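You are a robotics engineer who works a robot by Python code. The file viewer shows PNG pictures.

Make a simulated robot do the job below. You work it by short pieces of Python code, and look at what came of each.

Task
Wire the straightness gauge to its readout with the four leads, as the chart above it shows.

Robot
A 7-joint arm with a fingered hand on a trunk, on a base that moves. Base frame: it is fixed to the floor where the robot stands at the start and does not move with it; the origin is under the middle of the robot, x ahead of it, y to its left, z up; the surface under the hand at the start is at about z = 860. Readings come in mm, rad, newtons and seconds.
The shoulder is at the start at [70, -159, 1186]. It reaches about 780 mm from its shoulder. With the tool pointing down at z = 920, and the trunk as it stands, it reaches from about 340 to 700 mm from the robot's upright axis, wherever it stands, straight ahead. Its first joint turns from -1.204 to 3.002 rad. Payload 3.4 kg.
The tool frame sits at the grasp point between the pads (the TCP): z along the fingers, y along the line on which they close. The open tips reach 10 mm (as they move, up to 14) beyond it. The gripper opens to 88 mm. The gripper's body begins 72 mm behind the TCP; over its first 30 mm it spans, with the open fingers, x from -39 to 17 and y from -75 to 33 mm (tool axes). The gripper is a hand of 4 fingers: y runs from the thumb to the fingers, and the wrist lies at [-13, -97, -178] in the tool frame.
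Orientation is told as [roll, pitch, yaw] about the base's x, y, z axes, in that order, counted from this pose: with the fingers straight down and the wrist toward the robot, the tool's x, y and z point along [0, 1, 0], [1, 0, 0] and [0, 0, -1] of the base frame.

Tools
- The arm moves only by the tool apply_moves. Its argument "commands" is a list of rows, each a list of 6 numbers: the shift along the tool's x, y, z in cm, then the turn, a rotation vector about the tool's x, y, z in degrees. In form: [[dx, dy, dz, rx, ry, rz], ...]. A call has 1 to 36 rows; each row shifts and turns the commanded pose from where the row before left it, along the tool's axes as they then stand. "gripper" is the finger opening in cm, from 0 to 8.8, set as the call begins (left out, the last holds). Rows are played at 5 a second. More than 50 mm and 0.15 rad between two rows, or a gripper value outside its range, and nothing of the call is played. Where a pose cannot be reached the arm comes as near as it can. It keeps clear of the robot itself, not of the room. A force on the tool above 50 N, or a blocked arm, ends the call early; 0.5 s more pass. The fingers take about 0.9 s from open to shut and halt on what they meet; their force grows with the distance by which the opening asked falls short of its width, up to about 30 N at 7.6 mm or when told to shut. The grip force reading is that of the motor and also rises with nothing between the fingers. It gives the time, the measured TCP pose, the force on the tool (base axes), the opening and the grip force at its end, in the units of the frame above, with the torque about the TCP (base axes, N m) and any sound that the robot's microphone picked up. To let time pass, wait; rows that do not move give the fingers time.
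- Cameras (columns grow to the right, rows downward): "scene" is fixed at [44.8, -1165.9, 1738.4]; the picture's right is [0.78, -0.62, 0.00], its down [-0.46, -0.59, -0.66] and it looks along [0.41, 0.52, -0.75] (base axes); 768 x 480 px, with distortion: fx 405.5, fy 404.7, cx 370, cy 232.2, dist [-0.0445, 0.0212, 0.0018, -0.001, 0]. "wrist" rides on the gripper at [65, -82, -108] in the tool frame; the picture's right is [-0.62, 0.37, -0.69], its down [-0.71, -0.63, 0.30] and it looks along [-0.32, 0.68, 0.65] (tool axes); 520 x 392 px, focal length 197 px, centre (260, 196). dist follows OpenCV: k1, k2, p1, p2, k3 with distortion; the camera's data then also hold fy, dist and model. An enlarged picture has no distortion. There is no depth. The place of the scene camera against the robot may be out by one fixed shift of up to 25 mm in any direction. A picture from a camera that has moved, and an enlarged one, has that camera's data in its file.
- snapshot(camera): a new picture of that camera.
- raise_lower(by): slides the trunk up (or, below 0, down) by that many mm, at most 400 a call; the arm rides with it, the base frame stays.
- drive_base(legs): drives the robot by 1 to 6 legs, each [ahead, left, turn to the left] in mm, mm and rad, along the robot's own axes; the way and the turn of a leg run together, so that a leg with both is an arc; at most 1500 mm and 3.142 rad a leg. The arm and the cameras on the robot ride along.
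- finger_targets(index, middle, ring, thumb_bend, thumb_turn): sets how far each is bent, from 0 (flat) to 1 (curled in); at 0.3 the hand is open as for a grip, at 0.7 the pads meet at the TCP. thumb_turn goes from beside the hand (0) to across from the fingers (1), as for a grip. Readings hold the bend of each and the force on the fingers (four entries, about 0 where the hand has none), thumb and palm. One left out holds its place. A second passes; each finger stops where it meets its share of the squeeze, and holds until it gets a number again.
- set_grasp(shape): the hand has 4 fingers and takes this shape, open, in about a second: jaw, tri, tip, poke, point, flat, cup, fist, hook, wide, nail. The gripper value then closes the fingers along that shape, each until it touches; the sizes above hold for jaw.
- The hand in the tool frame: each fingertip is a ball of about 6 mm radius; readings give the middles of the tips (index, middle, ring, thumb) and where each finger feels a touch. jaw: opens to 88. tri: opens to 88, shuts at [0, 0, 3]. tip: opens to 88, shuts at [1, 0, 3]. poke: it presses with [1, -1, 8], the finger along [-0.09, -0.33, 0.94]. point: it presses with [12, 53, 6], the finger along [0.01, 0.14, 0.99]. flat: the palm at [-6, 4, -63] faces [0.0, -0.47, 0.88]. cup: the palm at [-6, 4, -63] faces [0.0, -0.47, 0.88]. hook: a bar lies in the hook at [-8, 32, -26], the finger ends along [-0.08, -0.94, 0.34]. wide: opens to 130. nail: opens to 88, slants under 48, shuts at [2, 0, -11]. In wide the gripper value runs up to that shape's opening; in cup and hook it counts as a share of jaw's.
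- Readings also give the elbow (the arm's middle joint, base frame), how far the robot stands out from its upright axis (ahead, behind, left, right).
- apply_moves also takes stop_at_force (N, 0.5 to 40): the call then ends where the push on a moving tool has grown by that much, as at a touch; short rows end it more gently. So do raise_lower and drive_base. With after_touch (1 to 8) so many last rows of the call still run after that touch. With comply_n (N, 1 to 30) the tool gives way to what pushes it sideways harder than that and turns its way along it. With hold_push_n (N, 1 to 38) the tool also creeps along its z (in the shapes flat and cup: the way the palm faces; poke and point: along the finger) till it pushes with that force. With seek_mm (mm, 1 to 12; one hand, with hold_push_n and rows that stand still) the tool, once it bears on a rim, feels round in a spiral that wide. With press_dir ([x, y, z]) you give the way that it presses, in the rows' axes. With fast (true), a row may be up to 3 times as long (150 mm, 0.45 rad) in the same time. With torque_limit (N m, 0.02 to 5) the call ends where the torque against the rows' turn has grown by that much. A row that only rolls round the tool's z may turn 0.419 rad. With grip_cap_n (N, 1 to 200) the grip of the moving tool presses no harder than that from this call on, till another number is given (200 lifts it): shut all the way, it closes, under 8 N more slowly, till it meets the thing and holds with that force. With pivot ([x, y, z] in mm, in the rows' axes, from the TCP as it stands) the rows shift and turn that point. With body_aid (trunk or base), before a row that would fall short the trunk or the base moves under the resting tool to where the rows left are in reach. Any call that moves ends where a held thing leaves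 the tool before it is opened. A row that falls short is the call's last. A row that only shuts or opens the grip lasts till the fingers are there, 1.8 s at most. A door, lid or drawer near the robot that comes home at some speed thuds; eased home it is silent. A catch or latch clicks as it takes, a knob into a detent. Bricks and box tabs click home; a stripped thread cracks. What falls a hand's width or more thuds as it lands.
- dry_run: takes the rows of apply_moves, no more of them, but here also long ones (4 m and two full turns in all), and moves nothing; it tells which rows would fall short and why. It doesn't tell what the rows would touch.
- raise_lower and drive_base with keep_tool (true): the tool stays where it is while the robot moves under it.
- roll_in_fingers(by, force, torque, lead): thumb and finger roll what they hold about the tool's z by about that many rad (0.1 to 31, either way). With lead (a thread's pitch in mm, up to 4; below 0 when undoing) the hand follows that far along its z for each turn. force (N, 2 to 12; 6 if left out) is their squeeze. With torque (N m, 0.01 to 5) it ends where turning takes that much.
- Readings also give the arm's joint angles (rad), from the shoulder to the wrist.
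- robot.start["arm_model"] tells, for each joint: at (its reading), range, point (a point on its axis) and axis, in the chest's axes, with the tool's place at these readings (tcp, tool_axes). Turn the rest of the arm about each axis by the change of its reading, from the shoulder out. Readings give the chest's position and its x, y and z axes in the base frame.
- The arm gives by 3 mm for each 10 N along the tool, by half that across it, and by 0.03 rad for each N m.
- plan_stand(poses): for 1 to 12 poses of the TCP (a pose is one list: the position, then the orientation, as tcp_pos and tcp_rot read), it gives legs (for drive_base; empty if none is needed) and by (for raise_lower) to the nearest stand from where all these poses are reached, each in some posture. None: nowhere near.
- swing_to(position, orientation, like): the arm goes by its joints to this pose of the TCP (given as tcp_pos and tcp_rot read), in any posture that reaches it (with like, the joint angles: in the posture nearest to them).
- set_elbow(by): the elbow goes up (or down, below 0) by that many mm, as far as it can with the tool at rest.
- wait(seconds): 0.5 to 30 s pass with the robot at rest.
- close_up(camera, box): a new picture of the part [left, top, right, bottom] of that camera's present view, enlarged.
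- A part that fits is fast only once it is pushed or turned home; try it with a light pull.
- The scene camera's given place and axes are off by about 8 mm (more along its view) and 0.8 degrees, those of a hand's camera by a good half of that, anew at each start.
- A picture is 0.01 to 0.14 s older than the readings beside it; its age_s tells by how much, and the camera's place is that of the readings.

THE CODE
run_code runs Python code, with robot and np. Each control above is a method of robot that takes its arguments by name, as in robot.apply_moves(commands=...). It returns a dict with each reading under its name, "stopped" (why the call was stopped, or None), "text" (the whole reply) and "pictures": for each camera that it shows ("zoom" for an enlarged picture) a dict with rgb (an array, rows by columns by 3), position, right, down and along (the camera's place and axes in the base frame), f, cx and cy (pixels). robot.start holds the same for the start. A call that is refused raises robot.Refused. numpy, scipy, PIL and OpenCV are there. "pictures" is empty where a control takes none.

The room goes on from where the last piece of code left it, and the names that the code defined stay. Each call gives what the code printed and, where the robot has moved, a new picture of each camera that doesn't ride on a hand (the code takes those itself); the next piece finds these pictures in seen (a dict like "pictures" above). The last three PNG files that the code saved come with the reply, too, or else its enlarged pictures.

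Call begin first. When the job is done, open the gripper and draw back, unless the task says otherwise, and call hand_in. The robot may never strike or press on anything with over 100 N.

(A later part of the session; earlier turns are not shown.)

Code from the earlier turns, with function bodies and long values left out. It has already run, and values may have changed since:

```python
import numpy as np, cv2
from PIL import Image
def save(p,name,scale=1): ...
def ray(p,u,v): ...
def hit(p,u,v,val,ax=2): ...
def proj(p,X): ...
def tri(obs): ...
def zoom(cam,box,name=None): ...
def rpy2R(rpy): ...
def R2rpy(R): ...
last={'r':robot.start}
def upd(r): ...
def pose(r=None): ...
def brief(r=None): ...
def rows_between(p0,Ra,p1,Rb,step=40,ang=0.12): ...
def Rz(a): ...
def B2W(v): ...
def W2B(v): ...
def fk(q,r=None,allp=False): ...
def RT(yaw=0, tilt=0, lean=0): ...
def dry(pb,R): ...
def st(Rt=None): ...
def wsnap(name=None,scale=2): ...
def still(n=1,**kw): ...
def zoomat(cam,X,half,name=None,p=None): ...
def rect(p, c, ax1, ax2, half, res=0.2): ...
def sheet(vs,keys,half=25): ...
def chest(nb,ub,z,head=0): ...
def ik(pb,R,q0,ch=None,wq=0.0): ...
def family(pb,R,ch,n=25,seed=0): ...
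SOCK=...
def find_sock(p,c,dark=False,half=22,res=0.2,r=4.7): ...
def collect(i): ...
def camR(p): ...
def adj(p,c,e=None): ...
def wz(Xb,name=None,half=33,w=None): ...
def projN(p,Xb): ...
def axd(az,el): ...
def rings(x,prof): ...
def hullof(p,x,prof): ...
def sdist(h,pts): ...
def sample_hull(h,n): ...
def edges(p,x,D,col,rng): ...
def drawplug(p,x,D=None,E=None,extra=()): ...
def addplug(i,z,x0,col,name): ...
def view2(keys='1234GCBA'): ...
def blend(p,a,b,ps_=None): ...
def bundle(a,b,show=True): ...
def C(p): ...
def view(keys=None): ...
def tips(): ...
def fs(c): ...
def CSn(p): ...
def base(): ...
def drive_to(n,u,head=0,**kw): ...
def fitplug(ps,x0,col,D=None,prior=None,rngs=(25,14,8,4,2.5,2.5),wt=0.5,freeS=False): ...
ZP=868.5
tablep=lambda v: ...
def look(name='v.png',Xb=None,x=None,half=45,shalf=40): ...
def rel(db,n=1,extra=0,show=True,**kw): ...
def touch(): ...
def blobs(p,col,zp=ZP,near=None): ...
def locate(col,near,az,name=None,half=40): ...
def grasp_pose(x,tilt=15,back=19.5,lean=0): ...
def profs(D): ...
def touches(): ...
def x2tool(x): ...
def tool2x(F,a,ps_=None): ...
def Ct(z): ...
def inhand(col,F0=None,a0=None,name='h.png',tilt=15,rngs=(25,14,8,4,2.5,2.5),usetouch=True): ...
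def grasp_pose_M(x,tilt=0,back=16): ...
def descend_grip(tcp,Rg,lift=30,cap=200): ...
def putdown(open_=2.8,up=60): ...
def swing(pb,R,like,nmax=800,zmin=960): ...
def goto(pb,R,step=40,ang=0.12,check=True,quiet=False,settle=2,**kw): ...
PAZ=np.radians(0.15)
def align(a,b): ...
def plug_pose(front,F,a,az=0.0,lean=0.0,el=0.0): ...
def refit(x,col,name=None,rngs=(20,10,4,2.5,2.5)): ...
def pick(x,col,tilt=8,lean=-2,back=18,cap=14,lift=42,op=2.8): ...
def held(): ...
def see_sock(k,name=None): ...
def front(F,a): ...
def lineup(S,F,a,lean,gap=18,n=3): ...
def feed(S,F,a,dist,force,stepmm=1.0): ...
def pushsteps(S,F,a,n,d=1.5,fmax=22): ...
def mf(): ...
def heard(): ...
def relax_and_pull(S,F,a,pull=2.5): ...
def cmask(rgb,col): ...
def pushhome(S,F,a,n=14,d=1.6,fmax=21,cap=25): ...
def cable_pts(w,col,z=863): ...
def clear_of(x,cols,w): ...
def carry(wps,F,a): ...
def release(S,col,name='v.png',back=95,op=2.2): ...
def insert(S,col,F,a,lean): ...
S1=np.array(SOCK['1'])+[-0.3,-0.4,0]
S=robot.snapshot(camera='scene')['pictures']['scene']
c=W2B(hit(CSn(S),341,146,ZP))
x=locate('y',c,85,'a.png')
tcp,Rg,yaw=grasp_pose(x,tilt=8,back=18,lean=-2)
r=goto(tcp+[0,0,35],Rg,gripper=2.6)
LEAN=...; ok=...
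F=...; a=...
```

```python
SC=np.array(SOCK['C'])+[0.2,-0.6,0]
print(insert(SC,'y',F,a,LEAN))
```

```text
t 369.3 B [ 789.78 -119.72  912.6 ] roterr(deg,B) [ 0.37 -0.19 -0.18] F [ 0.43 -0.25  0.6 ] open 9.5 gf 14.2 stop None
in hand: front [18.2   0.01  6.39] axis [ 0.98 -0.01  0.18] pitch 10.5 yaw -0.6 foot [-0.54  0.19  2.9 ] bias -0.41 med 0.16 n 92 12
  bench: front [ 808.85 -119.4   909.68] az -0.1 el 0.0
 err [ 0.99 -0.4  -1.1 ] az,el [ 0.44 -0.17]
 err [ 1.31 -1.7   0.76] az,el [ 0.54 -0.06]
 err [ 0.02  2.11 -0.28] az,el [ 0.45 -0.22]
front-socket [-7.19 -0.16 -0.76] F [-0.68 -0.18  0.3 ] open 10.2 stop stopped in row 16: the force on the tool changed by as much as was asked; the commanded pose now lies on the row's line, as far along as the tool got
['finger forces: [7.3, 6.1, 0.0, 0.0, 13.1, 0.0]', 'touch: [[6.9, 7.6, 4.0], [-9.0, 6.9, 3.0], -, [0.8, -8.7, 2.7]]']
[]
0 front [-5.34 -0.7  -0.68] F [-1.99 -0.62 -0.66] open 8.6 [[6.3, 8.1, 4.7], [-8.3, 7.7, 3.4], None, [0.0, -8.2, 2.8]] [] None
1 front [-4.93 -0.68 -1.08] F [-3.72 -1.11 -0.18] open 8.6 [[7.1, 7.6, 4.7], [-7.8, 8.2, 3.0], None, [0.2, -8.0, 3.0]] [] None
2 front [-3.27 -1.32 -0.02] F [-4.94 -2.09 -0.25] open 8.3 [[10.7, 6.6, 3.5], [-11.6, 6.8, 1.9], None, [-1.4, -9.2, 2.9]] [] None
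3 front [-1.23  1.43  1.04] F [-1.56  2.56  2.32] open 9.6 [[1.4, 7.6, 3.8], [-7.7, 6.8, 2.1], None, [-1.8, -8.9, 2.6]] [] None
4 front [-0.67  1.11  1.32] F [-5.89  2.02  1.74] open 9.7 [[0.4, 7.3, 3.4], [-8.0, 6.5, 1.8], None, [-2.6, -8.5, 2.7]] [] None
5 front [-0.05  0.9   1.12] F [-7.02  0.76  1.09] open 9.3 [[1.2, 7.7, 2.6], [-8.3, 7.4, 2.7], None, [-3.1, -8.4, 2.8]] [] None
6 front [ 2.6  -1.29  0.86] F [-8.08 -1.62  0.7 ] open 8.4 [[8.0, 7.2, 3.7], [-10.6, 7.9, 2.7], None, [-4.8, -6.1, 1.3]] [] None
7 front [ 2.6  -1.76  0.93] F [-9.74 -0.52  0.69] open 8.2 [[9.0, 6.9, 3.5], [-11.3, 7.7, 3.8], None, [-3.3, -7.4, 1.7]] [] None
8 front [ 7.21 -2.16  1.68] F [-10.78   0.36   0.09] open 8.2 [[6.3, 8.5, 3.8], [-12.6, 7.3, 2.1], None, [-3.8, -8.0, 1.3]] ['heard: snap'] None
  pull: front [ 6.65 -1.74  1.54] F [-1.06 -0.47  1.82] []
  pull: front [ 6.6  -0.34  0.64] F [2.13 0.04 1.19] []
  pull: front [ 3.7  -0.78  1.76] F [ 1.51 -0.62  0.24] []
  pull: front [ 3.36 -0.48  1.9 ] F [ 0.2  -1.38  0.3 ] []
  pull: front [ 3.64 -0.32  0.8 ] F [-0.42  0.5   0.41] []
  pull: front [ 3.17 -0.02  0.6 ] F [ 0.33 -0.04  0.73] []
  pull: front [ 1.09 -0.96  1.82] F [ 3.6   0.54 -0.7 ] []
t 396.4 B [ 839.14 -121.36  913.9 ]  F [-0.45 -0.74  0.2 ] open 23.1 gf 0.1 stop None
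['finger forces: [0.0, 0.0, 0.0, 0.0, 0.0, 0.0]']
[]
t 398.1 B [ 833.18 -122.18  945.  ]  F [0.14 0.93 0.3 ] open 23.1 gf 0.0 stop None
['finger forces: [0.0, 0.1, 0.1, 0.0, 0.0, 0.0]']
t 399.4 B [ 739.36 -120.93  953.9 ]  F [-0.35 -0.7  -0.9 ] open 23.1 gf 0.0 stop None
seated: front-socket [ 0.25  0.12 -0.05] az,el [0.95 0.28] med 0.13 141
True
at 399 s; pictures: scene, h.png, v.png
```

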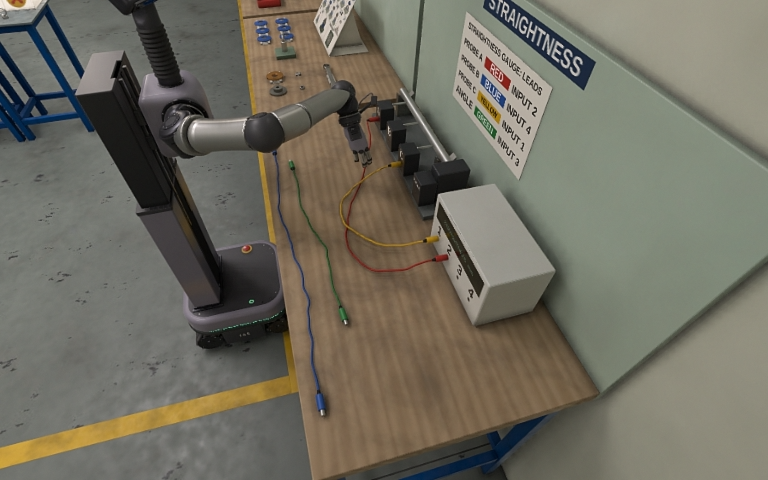

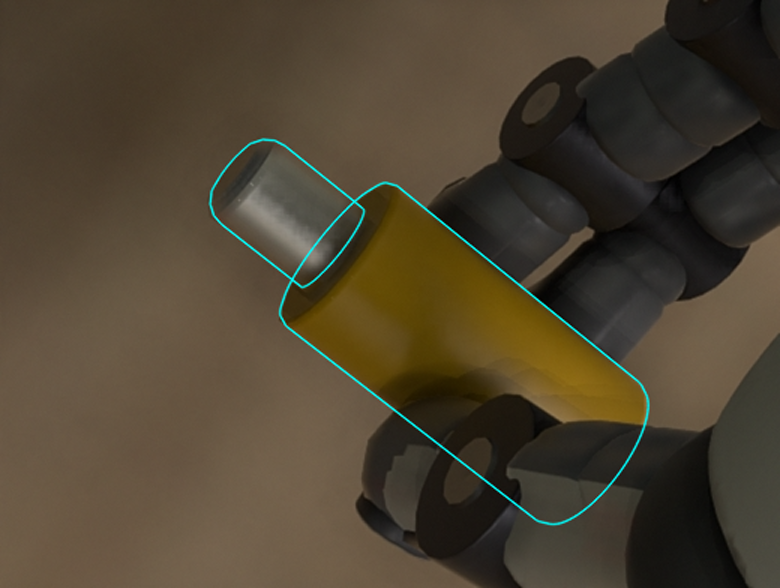

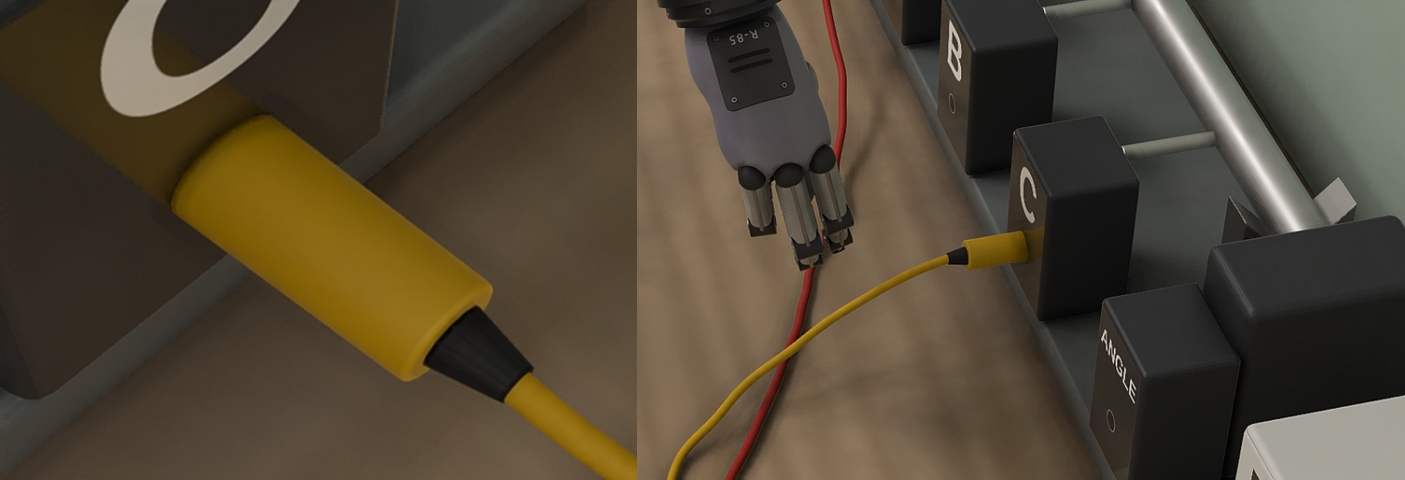

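```python
goto([700,0,990],RT(-40,8))
drive_to(0,60); st(); print(last['r']['joint angles'])
c=np.array([523,7,868.5])
goto(c+[5,-10,80],RT(-25,8)); print(last['r']['joint angles'],last['r']['elbow'])
x=locate('g',c,88,'a.png'); w=wsnap('w.png'); clear_of(x,'ryb',C(wz(x[:3],half=80)))
tcp,Rg,yaw=grasp_pose(x,tilt=8,back=18,lean=-2); print(dry(tcp,Rg))
```

```text
t 401.5 B [698.88   0.34 989.6 ] roterr(deg,B) [0.03 0.27 0.01] F [ 0.47  0.42 -1.1 ] open 23.1 gf 0.0 stop None
base [ 1.34 60.44  0.  ] stop None
t 403.4 B [509.03 -29.24 989.9 ]  F [-0.24 -0.21  0.5 ] open 23.1 gf 0.0 stop None
[2.094, 0.677, 1.203, 1.976, 1.286, 1.515, -1.126]
t 404.5 B [528.72  -4.67 949.8 ] roterr(deg,B) [0.12 0.2  0.08] F [ 0.07 -0.41  0.4 ] open 23.1 gf 0.1 stop None
[2.007, 0.656, 1.162, 1.944, 1.169, 1.299, -1.3] [165.0, -345.4, 1185.8]
plug front [525.81  26.31 868.49] az 94.5 bias -0.43 med 0.22 n 142
b thumb side 42.5 finger side None
every row is in reach
fingertips at the last pose, as now bent (base frame): [[506.0, -197.0, 868.0], [501.0, -212.0, 866.0], [471.0, -223.0, 913.0], [470.0, -194.0, 867.0]]
at 405 s; pictures: scene, a.png, w.png
```

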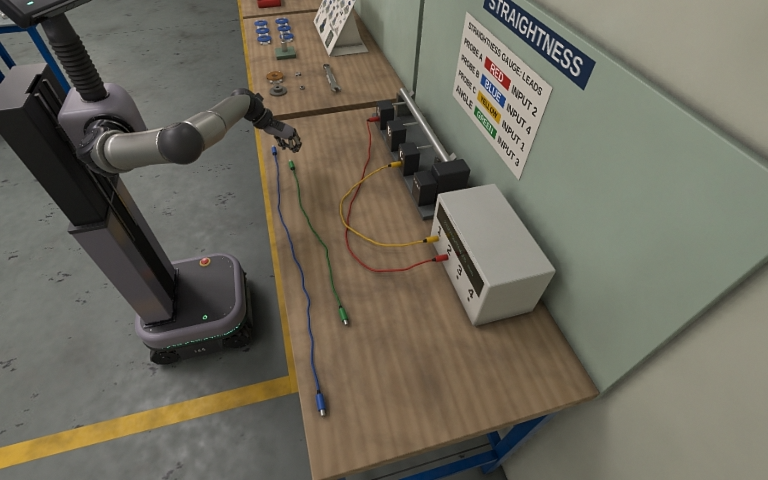

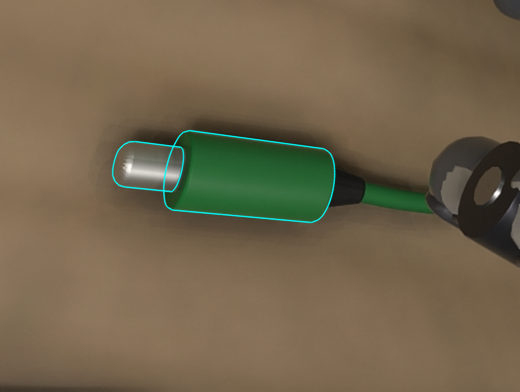

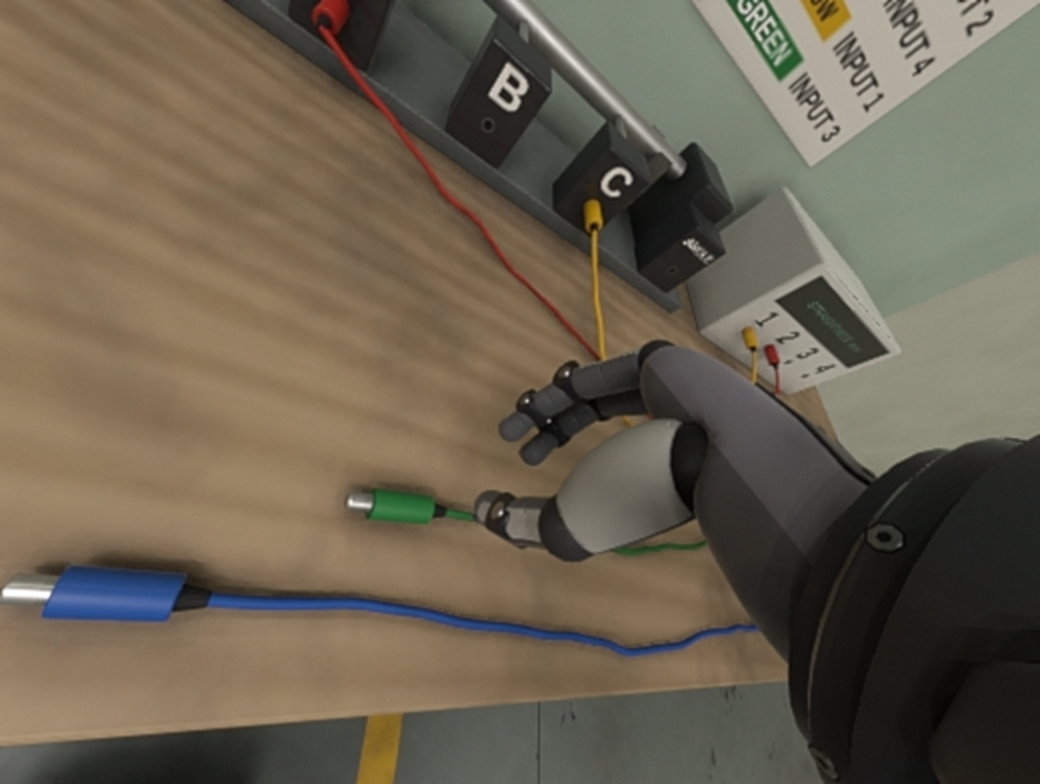

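```python
r=goto(tcp+[0,0,35],Rg,gripper=2.6); print(last['r']['joint angles'])
ok=r is not None and pick(x,'g',op=2.6,back=18.5)
if ok:
    F,a=inhand('g',tilt=8); LEAN=10
    ok=carry([([620,-10,935],55,3)],F,a)
if ok:
    drive_to(130,-20,keep_tool=True); st(); touch()
    ok=held() and carry([([730,-70,940],30,5)],F,a)
```

```text
t 406.0 B [526.33   8.24 906.1 ] roterr(deg,B) [-0.14 -0.19  0.  ] F [-0.43  1.01  0.5 ] open 26.7 gf 0.1 stop None
[1.902, 0.77, 1.107, 1.977, 1.026, 0.909, -1.717]
t 407.6 B [527.87   7.7  877.6 ] roterr(deg,B) [-0.14 -0.13 -0.11] F [-0.42 -0.29  0.4 ] open 26.7 gf 0.0 stop None
 refit [524.87  26.49 868.49] az 94.0 bias -0.94 med 0.14 n 107
 plug in tool [17.55 -1.9  11.56] [0.99 0.01 0.14]
t 409.6 B [528.77   8.64 871.  ]  F [0.88 0.49 1.9 ] open 26.5 gf 0.0 stop None
['finger forces: [0.0, 0.1, 0.0, 0.0, 2.3, 0.0]', 'touch: [-, -, -, [-4.9, -21.3, 9.7]]']
 tips z [869.92 868.17 867.62]
['finger forces: [2.7, 5.9, 0.0, 0.1, 6.0, 0.0]', 'touch: [[7.3, 6.9, 2.4], [-9.5, 7.8, 6.2], -, [0.1, -8.7, 3.3]]']
t 411.9 B [529.21   8.39 870.9 ]  F [ 0.75 -0.22  2.8 ] open 10.3 gf 14.3 stop None
t 413.5 B [528.08   8.23 911.6 ]  F [ 0.59 -0.62 -0.1 ] open 9.9 gf 14.2 stop None
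['finger forces: [6.4, 6.4, 0.0, 0.0, 12.6, 0.0]', 'touch: [[8.0, 7.1, 3.3], [-9.1, 7.0, 2.4], -, [0.3, -8.7, 3.1]]']
in hand: front [17.41 -0.16  5.36] axis [0.99 0.02 0.14] pitch 8.0 yaw 1.3 foot [-0.39 -0.58  2.86] bias -0.49 med 0.26 n 88 33
  bench: front [526.65  26.14 908.63] az 93.1 el -0.2
t 415.5 B [610.29 -24.25 937.8 ] roterr(deg,B) [ 0.38  0.14 -0.02] F [ 0.26  0.66 -0.2 ] open 10.2 gf 14.2 stop None
['finger forces: [7.1, 6.2, 0.0, 0.0, 13.3, 0.2]', 'touch: [[7.4, 7.1, 3.3], [-8.2, 6.7, 3.1], -, [-0.1, -9.5, 3.1]]']
[1.927, 0.511, 1.133, 1.511, 1.286, 1.215, -1.431]
base [124.76 -20.06   0.  ] stop None
t 419.2 B [609.03 -24.35 937.6 ]  F [-0.16  0.37 -0.6 ] open 10.2 gf 14.0 stop None
['finger forces: [7.0, 6.3, 0.0, 0.1, 13.3, 0.0]', 'touch: [[6.5, 7.6, 3.0], [-7.9, 7.2, 2.7], -, [-0.2, -8.2, 2.6]]']
t 421.2 B [715.28 -80.34 942.6 ] roterr(deg,B) [ 0.17 -0.19 -0.07] F [-0.34  0.29  0.2 ] open 10.2 gf 13.8 stop None
['finger forces: [7.1, 6.3, 0.0, 0.0, 13.3, 0.0]', 'touch: [[6.4, 6.9, 2.8], [-7.9, 7.5, 3.1], -, [-0.6, -8.8, 3.1]]']
[1.925, 0.354, 1.157, 1.442, 1.384, 1.492, -1.005]
at 421 s; pictures: scene, p.png, h.png
```

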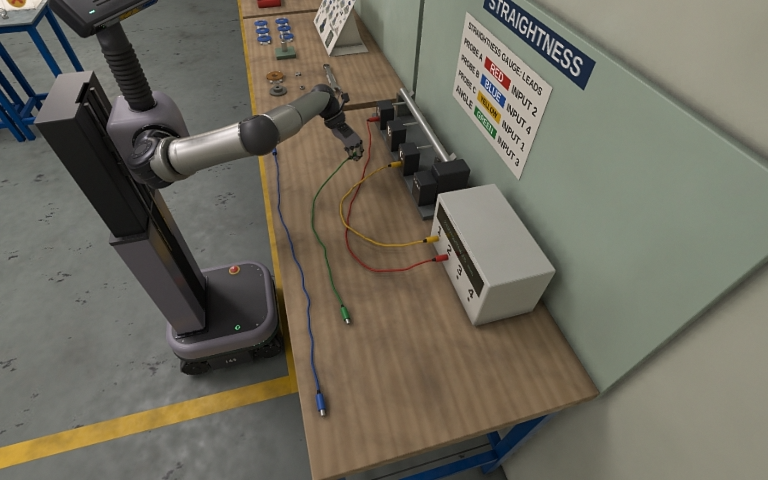

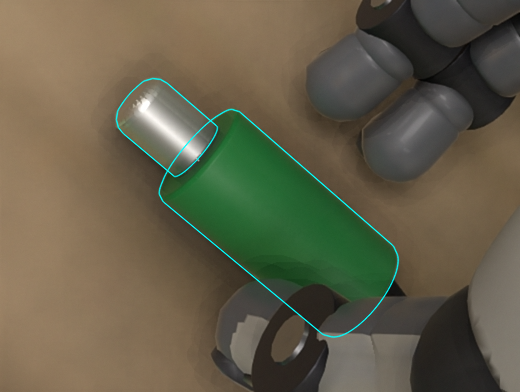

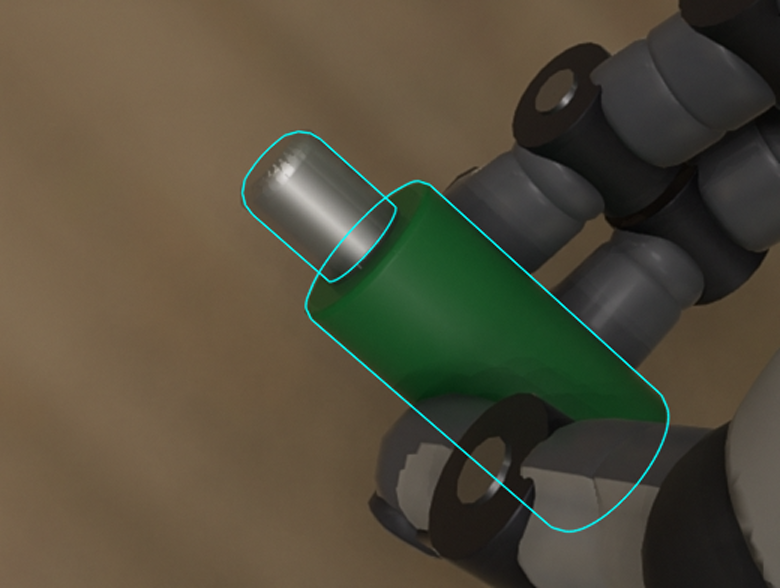

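```python
drive_to(190,-90,keep_tool=True); st()
ok=held() and carry([([785,-160,942],15,8),([785,-250,935],0,LEAN),(np.array(SOCK['G'])-[90,0,0],0,LEAN)],F,a)
if ok:
    see_sock('G','a.png'); F,a=inhand('g',F,a,rngs=(10,6,4,2.5,2.5))
    print(dry(*plug_pose(np.array(SOCK['G'])+[10,0,0],F,a,lean=LEAN)))
```

```text
base [194.34 -88.22  -0.01] stop None
t 423.9 B [717.57 -80.12 943.  ]  F [ 0.26 -0.1  -0.3 ] open 10.2 gf 14.1 stop None
t 425.7 B [ 768.42 -163.95  943.9 ] roterr(deg,B) [ 0.06 -0.11 -0.2 ] F [-0.42 -0.29 -0.3 ] open 10.2 gf 14.2 stop None
t 427.5 B [ 766.06 -252.15  939.4 ] roterr(deg,B) [-0.14 -0.13  0.12] F [-0.32  0.73 -0.9 ] open 10.2 gf 14.1 stop None
t 428.4 B [ 749.29 -263.28  912.1 ] roterr(deg,B) [0.43 0.17 0.12] F [-0.73 -0.32 -1.5 ] open 10.2 gf 13.9 stop None
['finger forces: [7.1, 6.3, 0.1, 0.0, 13.3, 0.0]', 'touch: [[7.7, 6.9, 3.5], [-8.1, 7.4, 2.8], -, [0.4, -8.7, 3.2]]']
[1.925, 0.616, 1.093, 1.559, 1.468, 1.587, -0.661]
socket G score 0.91 on panel [0.  1.4 0.8] at known z [0.3  1.05 0.  ] r 4.7
in hand: front [17.38 -0.18  5.19] axis [0.99 0.03 0.13] pitch 7.2 yaw 1.7 foot [-0.35 -0.7   2.95] bias -0.3 med 0.18 n 77 11
  bench: front [ 767.2  -262.12  909.48] az -0.2 el 0.6
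every row is in reach
fingertips at the last pose, as now bent (base frame): [[679.0, -587.0, 909.0], [665.0, -582.0, 907.0], [647.0, -570.0, 965.0], [681.0, -564.0, 912.0]]
at 428 s; pictures: scene, a.png, h.png
```

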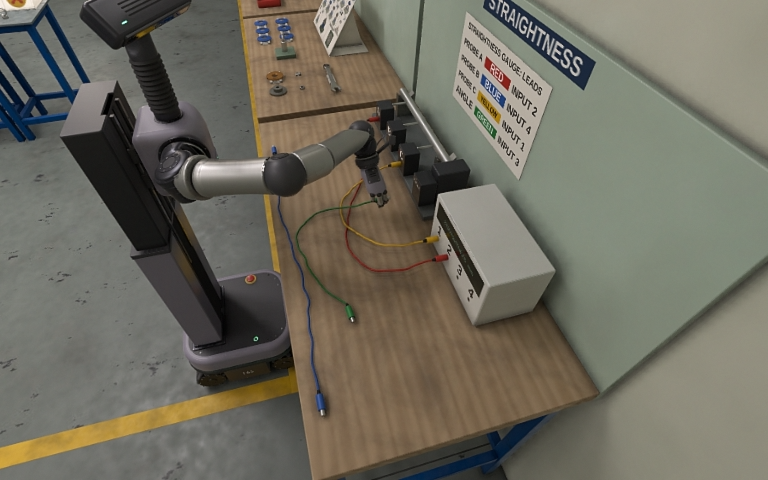

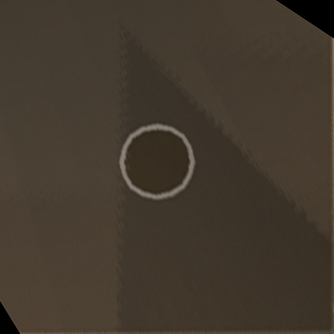

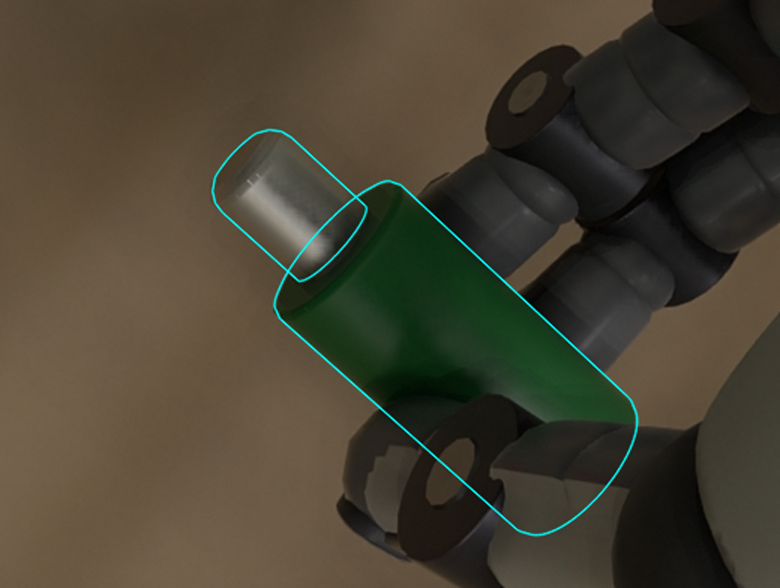

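```python
SG=np.array(SOCK['G'])+[0.2,0.8,0]
print(insert(SG,'g',F,a,LEAN))
```

```text
t 429.6 B [ 788.53 -259.36  913.4 ] roterr(deg,B) [-0.38  0.21  0.05] F [-0.56 -0.46 -0.2 ] open 10.2 gf 13.9 stop None
in hand: front [17.51 -0.36  4.96] axis [0.99 0.02 0.11] pitch 6.6 yaw 1.2 foot [-0.32 -0.73  2.9 ] bias -0.32 med 0.18 n 71 25
  bench: front [ 806.49 -257.97  910.79] az 0.6 el 0.5
 err [ 0.73  1.04 -0.68] az,el [0.32 0.24]
 err [-0.9   0.01  1.22] az,el [0.32 0.24]
 err [0.67 0.68 0.72] az,el [0.32 0.24]
front-socket [-7.22 -0.22  0.28] F [-1.47 -0.63 -1.2 ] open 10.1 stop stopped in row 15: the force on the tool changed by as much as was asked; the commanded pose now lies on the row's line, as far along as the tool got
['finger forces: [6.3, 7.8, 0.0, 0.0, 13.3, 0.0]', 'touch: [[6.2, 6.9, 2.2], [-6.7, 7.2, 3.2], -, [0.0, -8.9, 2.8]]']
[]
0 front [-5.13 -0.5   2.18] F [-2.22  0.45 -0.02] open 8.3 [[4.4, 7.1, 2.9], [-7.4, 5.3, 3.0], None, [-1.3, -9.4, 3.0]] [] None
1 front [-5.38 -1.39  1.23] F [-4.22 -1.19 -0.6 ] open 7.4 [[7.9, 7.6, 3.0], [-6.8, 7.5, 2.2], None, [-0.9, -8.7, 3.7]] [] None
2 front [-3.73 -2.19  0.21] F [-6.67 -3.24 -0.87] open 7.1 [[7.8, 6.5, 3.6], [-6.2, 6.6, 3.2], None, [-1.5, -8.9, 2.7]] [] None
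3 front [-1.92 -2.57  0.31] F [-9.26 -1.86 -0.45] open 7.3 [[7.0, 5.3, 2.3], [-7.6, 7.0, 3.1], None, [-1.1, -8.2, 2.8]] [] None
4 front [-1.13 -1.11  0.69] F [-9.62 -0.33 -0.82] open 8.1 [[4.8, 6.5, 3.4], [-8.3, 7.2, 2.5], None, [-1.7, -9.2, 3.4]] [] None
5 front [-1.01 -1.38 -0.51] F [-11.09   0.35   0.12] open 9.2 [[3.1, 7.1, 2.3], [-7.6, 7.3, 3.2], None, [-2.3, -8.6, 1.6]] [] None
6 front [ 3.11 -1.35 -0.03] F [-9.34  0.7  -0.52] open 9.2 [[2.9, 7.2, 3.3], [-8.1, 5.9, 2.8], None, [-2.2, -9.0, 1.7]] ['heard: snap'] None
  pull: front [ 0.94 -1.9   0.77] F [-6.48  0.24 -0.33] []
  pull: front [ 0.29 -1.6   0.54] F [-2.57 -0.37 -0.28] []
  pull: front [-0.33 -1.39 -0.66] F [ 0.17  0.24 -1.47] []
  pull: front [-0.55 -1.4  -0.72] F [ 2.19  0.56 -0.29] []
  pull: front [-0.98 -1.16 -0.9 ] F [ 4.75  0.91 -0.17] []
t 452.5 B [ 836.32 -262.66  912.7 ]  F [-0.37 -0.16 -0.6 ] open 21.8 gf 0.1 stop None
['finger forces: [0.0, 0.0, 0.0, 0.0, 0.1, 0.0]']
[]
t 454.3 B [ 831.91 -263.03  943.  ]  F [ 0.14  0.17 -0.5 ] open 21.5 gf 0.0 stop None
['finger forces: [0.1, 0.0, 0.1, 0.0, 0.1, 0.1]']
t 455.6 B [ 735.38 -262.84  950.6 ]  F [-0.5  -0.11 -1.  ] open 21.5 gf 0.1 stop None
seated: front-socket [-1.24 -0.15  0.02] az,el [-0.05  0.14] med 0.4 145
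True
at 456 s; pictures: scene, h.png, v.png
```

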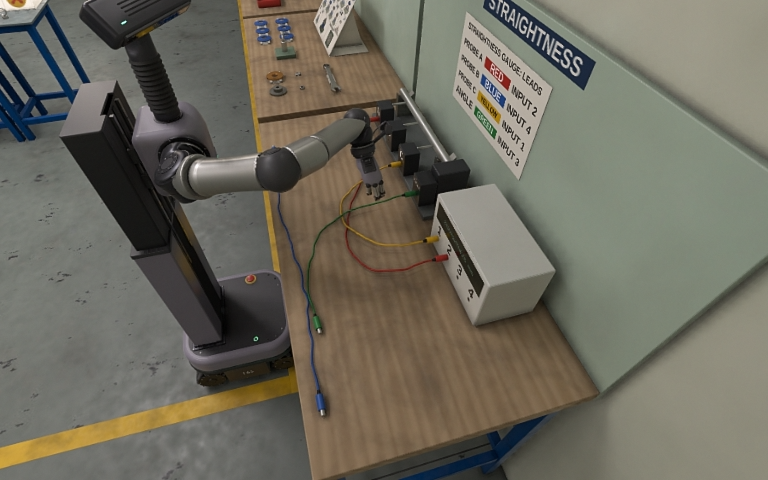

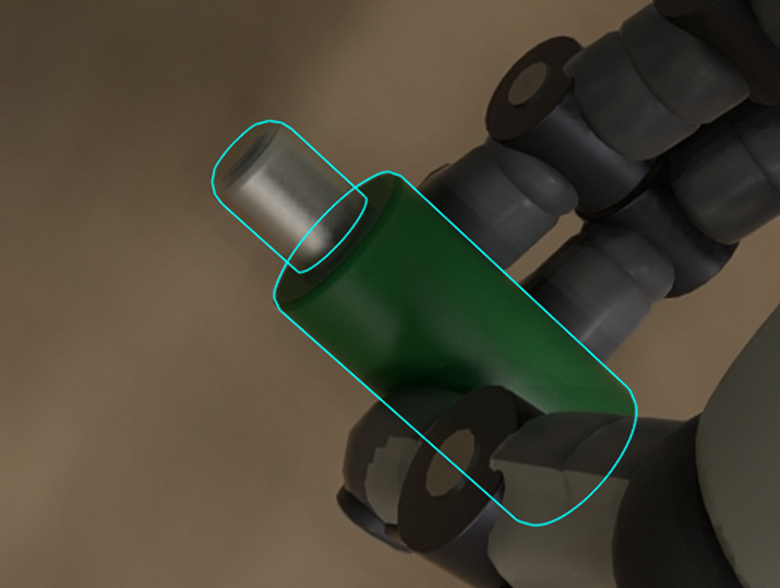

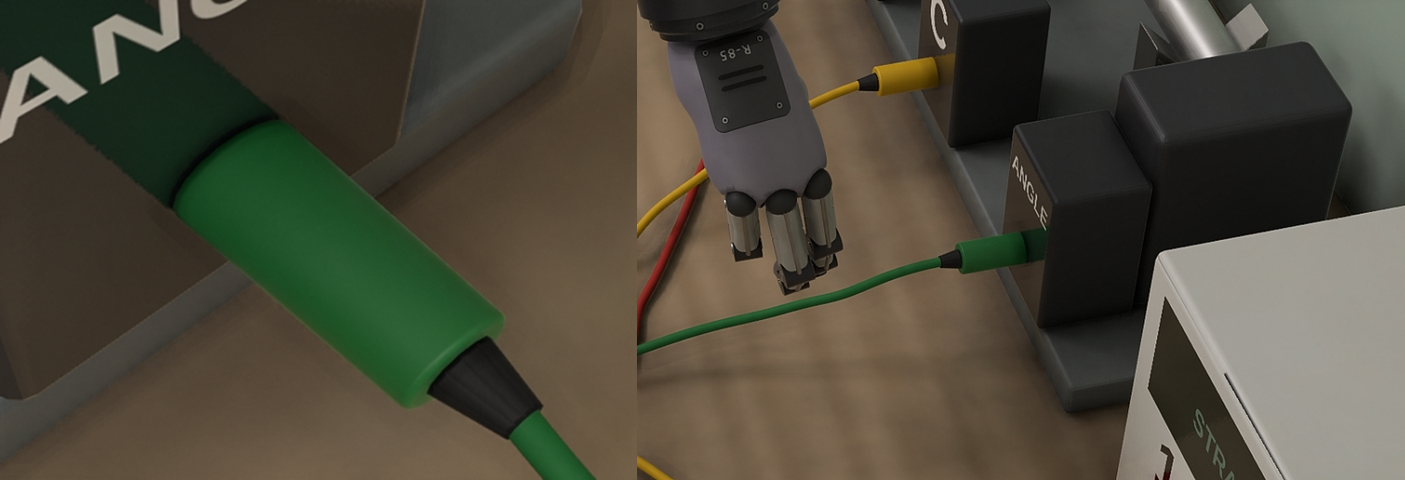

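```python
goto([680,-270,1000],RT(-120,8))
S=robot.snapshot(camera='scene')['pictures']['scene']; c=W2B(hit(CSn(S),318,323,ZP)); print(c)
zs=zoom('scene',[270,280,380,360],'b.png')
drive_to(70,-430); st()
goto(c+[5,-35,75],RT(-175,8)); print(last['r']['joint angles'],last['r']['elbow'])
x=locate('g',c,-90,'a.png'); w=wsnap('w.png'); clear_of(x,'ryb',C(wz(x[:3],half=80)))
```

```text
t 457.2 B [ 682.79 -271.4  1000.  ] roterr(deg,B) [-0.14  0.32  0.25] F [-0.03 -0.45 -0.3 ] open 21.5 gf 0.1 stop None
[ 508.36 -585.08  868.5 ]
base [  69.01 -434.25   -0.  ] stop None
t 459.9 B [ 557.71 -613.95 1001.2 ]  F [-0.54 -0.78 -0.9 ] open 21.5 gf 0.1 stop None
t 462.2 B [ 513.85 -621.05  942.7 ] roterr(deg,B) [ 0.03  0.06 -0.22] F [-0.11  0.5   1.3 ] open 21.5 gf 0.0 stop None
[2.227, 0.4, 0.562, 1.442, 2.513, 1.724, 0.45] [61.0, -775.1, 1237.9]
plug front [ 509.21 -598.85  868.49] az -81.0 bias -0.27 med 0.44 n 47
b thumb side None finger side 22.0
at 462 s; pictures: scene, b.png, a.png, w.png
```

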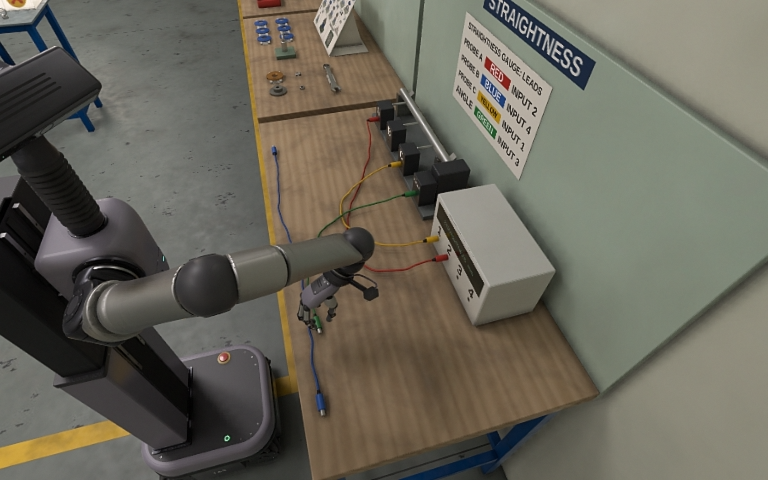

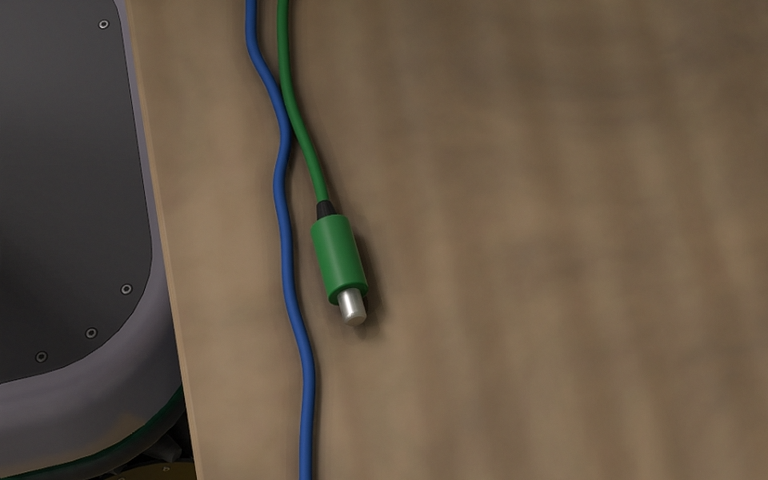

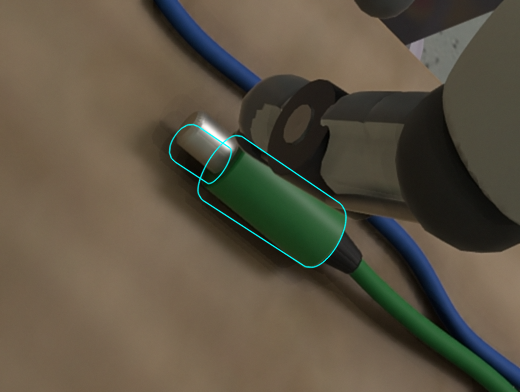

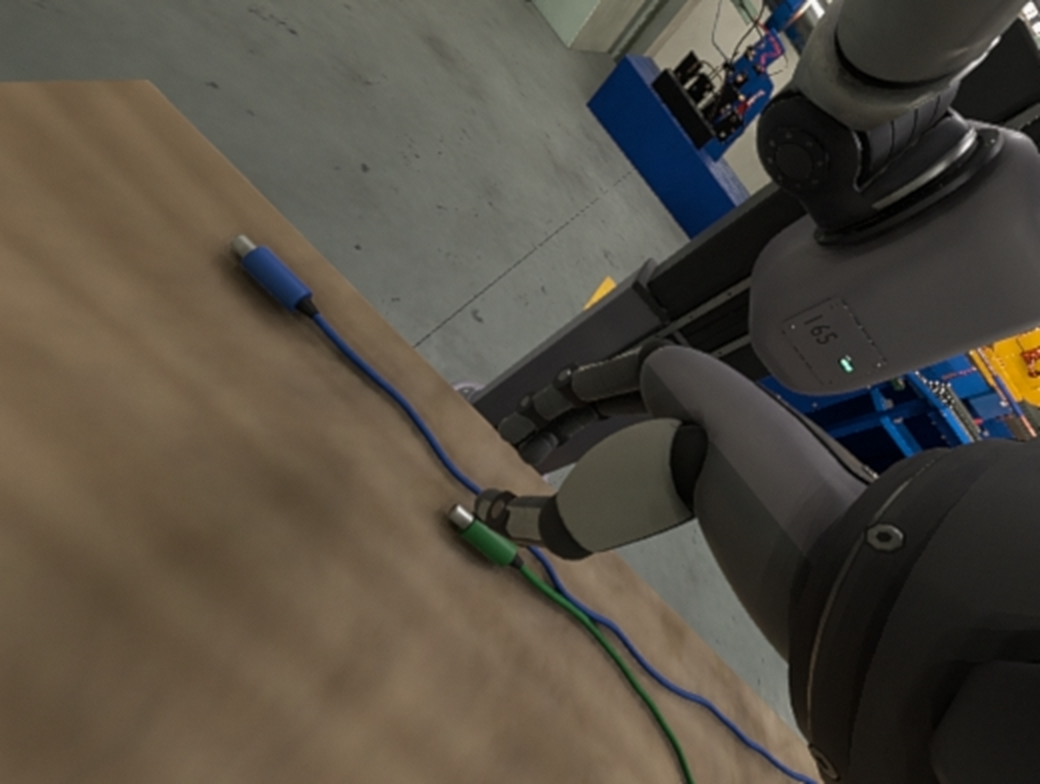

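```python
goto(c+[-25,-10,60],RT(-175,8),gripper=1.8)
x=locate('g',c,-88,'a.png'); clear_of(x,'b',C(wz(x[:3],half=80)))
def pick(x,col,tilt=8,lean=-2,back=18.5,cap=14,lift=42,op=2.6,yoff=1.0):
    for it in range(3):
        tcp,Rg,yaw=grasp_pose(x,tilt=tilt,back=back,lean=lean); tcp=tcp+W2B(Rg@np.array([0,yoff,0])); tcp[2]=881 if op>2.2 else 884
        if it>0 and np.linalg.norm((tcp-W2B(pose()[0]))[:2])<1.0: break
        r=goto(tcp,Rg,step=10,gripper=op,**({'stop_at_force':4} if it==0 else {}))
        if r is None or r['stopped']: print('early stop'); touch(); return False
        x,ok=refit(x,col,'p.png')
        if not ok: print('bad fit'); return False
    print(' plug in tool',*x2tool(x))
    for it in range(3):
        r=rel([0,0,869.0-W2B(pose()[0])[2]],n=8,stop_at_force=2.5); touch()
        if W2B(pose()[0])[2]<872.6: break
    print(' tips z',np.array(tips())[[0,1,3],2])
    if W2B(pose()[0])[2]>872.6: print('too high'); return False
    still(5,gripper=0,grip_cap_n=6); touch()
    still(3,gripper=0,grip_cap_n=cap); st()
    rel([0,0,lift],n=max(2,int(lift/8))); touch()
    return True
tcp,Rg,yaw=grasp_pose(x,tilt=8,back=18,lean=-2); print(yaw)
r=goto(tcp+[0,0,35],Rg); print(last['r']['joint angles'])
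ok=r is not None and pick(x,'g',op=1.8,yoff=-0.3,lift=20)
if ok: F,a=inhand('g',tilt=8)
z,zs=look()
```

```text
t 463.2 B [ 484.65 -593.65  929.1 ] roterr(deg,B) [-0.08  0.05  0.35] F [-0.56 -1.22 -0.8 ] open 18.4 gf 0.0 stop None
plug front [ 507.39 -597.92  868.51] az -86.6 bias -0.38 med 0.13 n 143
b thumb side None finger side 14.7
-176.5940546251254
t 464.2 B [ 506.82 -581.4   904.9 ] roterr(deg,B) [ 0.15 -0.04 -0.06] F [ 0.04 -0.09  0.7 ] open 18.5 gf 0.0 stop None
[2.122, 0.332, 0.609, 1.438, 2.552, 1.663, 0.546]
t 465.6 B [ 505.13 -578.75  884.2 ] roterr(deg,B) [ 0.15 -0.04 -0.06] F [-0.14 -0.17  1.  ] open 18.5 gf 0.1 stop None
 refit [ 507.04 -598.71  868.49] az -86.4 bias -0.3 med 0.18 n 99
t 466.5 B [ 506.09 -579.21  884.9 ] roterr(deg,B) [-0.32  0.21  0.28] F [-0.58 -0.68  0.7 ] open 18.5 gf 0.1 stop None
 refit [ 506.67 -598.22  868.49] az -86.2 bias -0.1 med 0.27 n 98
 plug in tool [16.43  0.06 19.  ] [0.99 0.   0.14]
t 468.6 B [ 503.97 -578.82  872.9 ]  F [ 0.08 -0.18  1.3 ] open 18.5 gf 0.1 stop stopped in row 8: the force on the tool changed by as much as was asked; the commanded pose now lies on the row's line, as far along as the tool got
['finger forces: [0.0, 0.1, 0.1, 0.1, 0.0, 0.0]']
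t 469.8 B [ 503.77 -578.36  872.8 ]  F [-0.32  0.73  1.1 ] open 18.5 gf 0.0 stop stopped in row 4: the force on the tool changed by as much as was asked; the commanded pose now lies on the row's line, as far along as the tool got
['finger forces: [0.0, 0.0, 0.0, 0.0, 0.1, 0.0]']
t 471.3 B [ 503.76 -579.34  872.9 ]  F [-0.2  -1.06  1.6 ] open 18.0 gf 0.0 stop stopped in row 5: the force on the tool changed by as much as was asked; the commanded pose now lies on the row's line, as far along as the tool got
['finger forces: [0.1, 0.0, 0.1, 0.1, 0.0, 0.1]']
 tips z [871.78 868.99 870.46]
too high
at 472 s; pictures: scene, a.png, p.png, v.png
```

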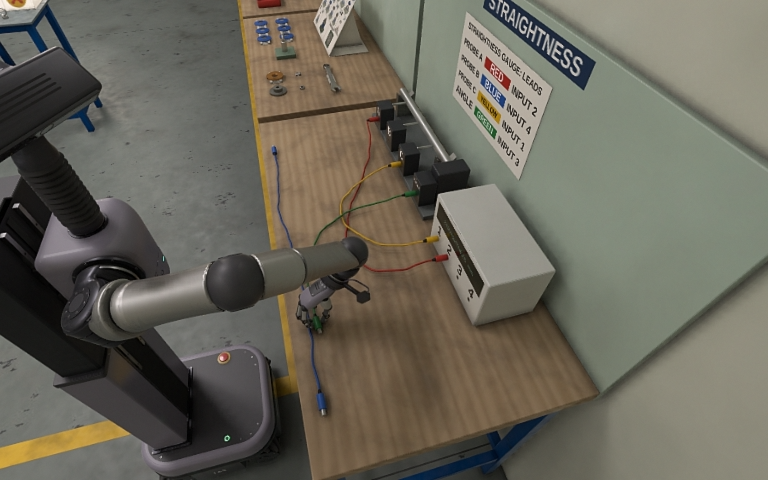

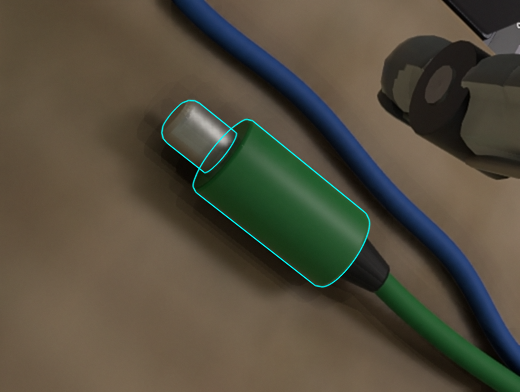

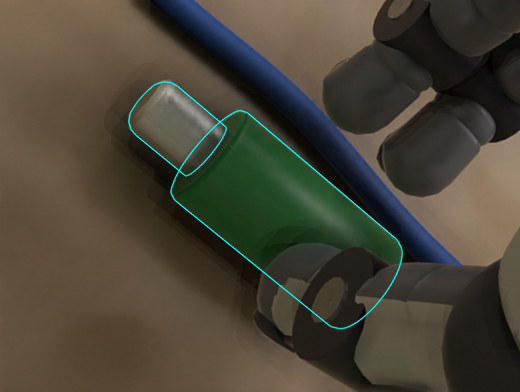

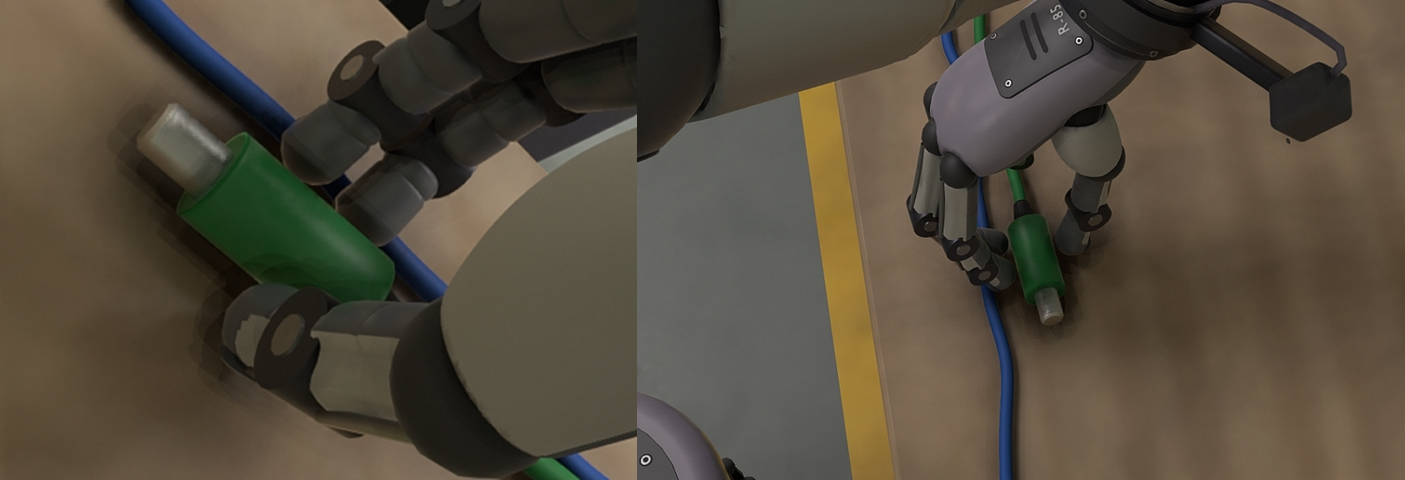

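```python
rel([1.5,0,1.0]); still(5,gripper=0,grip_cap_n=6); st(); touch()
rel([0,0,6],n=2); rel([50,0,0],n=6,extra=1); touch()
rel([0,0,871.5-W2B(pose()[0])[2]],n=6,stop_at_force=2.5); touch()
still(3,gripper=2.6); rel([0,0,12],n=2,extra=2)
z,zs=look()
p,R=pose(); x=locate('g',W2B(p)*[1,1,0]+[0,0,868.5],-87,'a.png'); clear_of(x,'b',C(wz(x[:3],half=80)))
```

```text
t 472.5 B [ 507.43 -578.53  872.3 ]  F [-0.12  0.28 -0.1 ] open 18.4 gf 0.1 stop None
t 474.1 B [ 507.42 -578.75  872.6 ]  F [ 0.17  0.62 -0.3 ] open 11.6 gf 5.5 stop None
['finger forces: [2.5, 3.1, 0.1, 0.0, 5.5, 0.0]', 'touch: [[7.4, 6.7, 5.5], [-7.8, 8.3, 4.1], -, [0.0, -7.3, 4.4]]']
t 474.9 B [ 506.43 -578.74  879.2 ]  F [-0.16  0.37  0.1 ] open 10.9 gf 6.0 stop None
t 476.6 B [ 557.2  -578.58  879.5 ]  F [ 0.81  0.13 -0.2 ] open 10.8 gf 6.0 stop None
['finger forces: [2.0, 2.9, 0.0, 0.1, 4.9, 0.0]', 'touch: [[7.1, 7.0, 5.5], [-6.9, 8.1, 4.3], -, [-0.1, -8.3, 4.2]]']
t 478.6 B [ 557.05 -578.75  872.8 ]  F [ 0.51 -1.19  0.7 ] open 10.8 gf 6.1 stop stopped in row 6: the force on the tool changed by as much as was asked; the commanded pose now lies on the row's line, as far along as the tool got
['finger forces: [2.4, 3.0, 0.0, 0.1, 5.2, 0.0]', 'touch: [[7.5, 6.7, 5.1], [-6.8, 7.7, 4.5], -, [-0.2, -8.6, 3.9]]']
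t 481.0 B [ 557.29 -580.06  883.7 ]  F [-0.2 -0.3 -0.9] open 25.3 gf 0.1 stop None
plug front [ 563.3  -599.1   868.49] az -77.1 bias -0.33 med 0.25 n 105
at 481 s; pictures: scene, v.png, a.png
```

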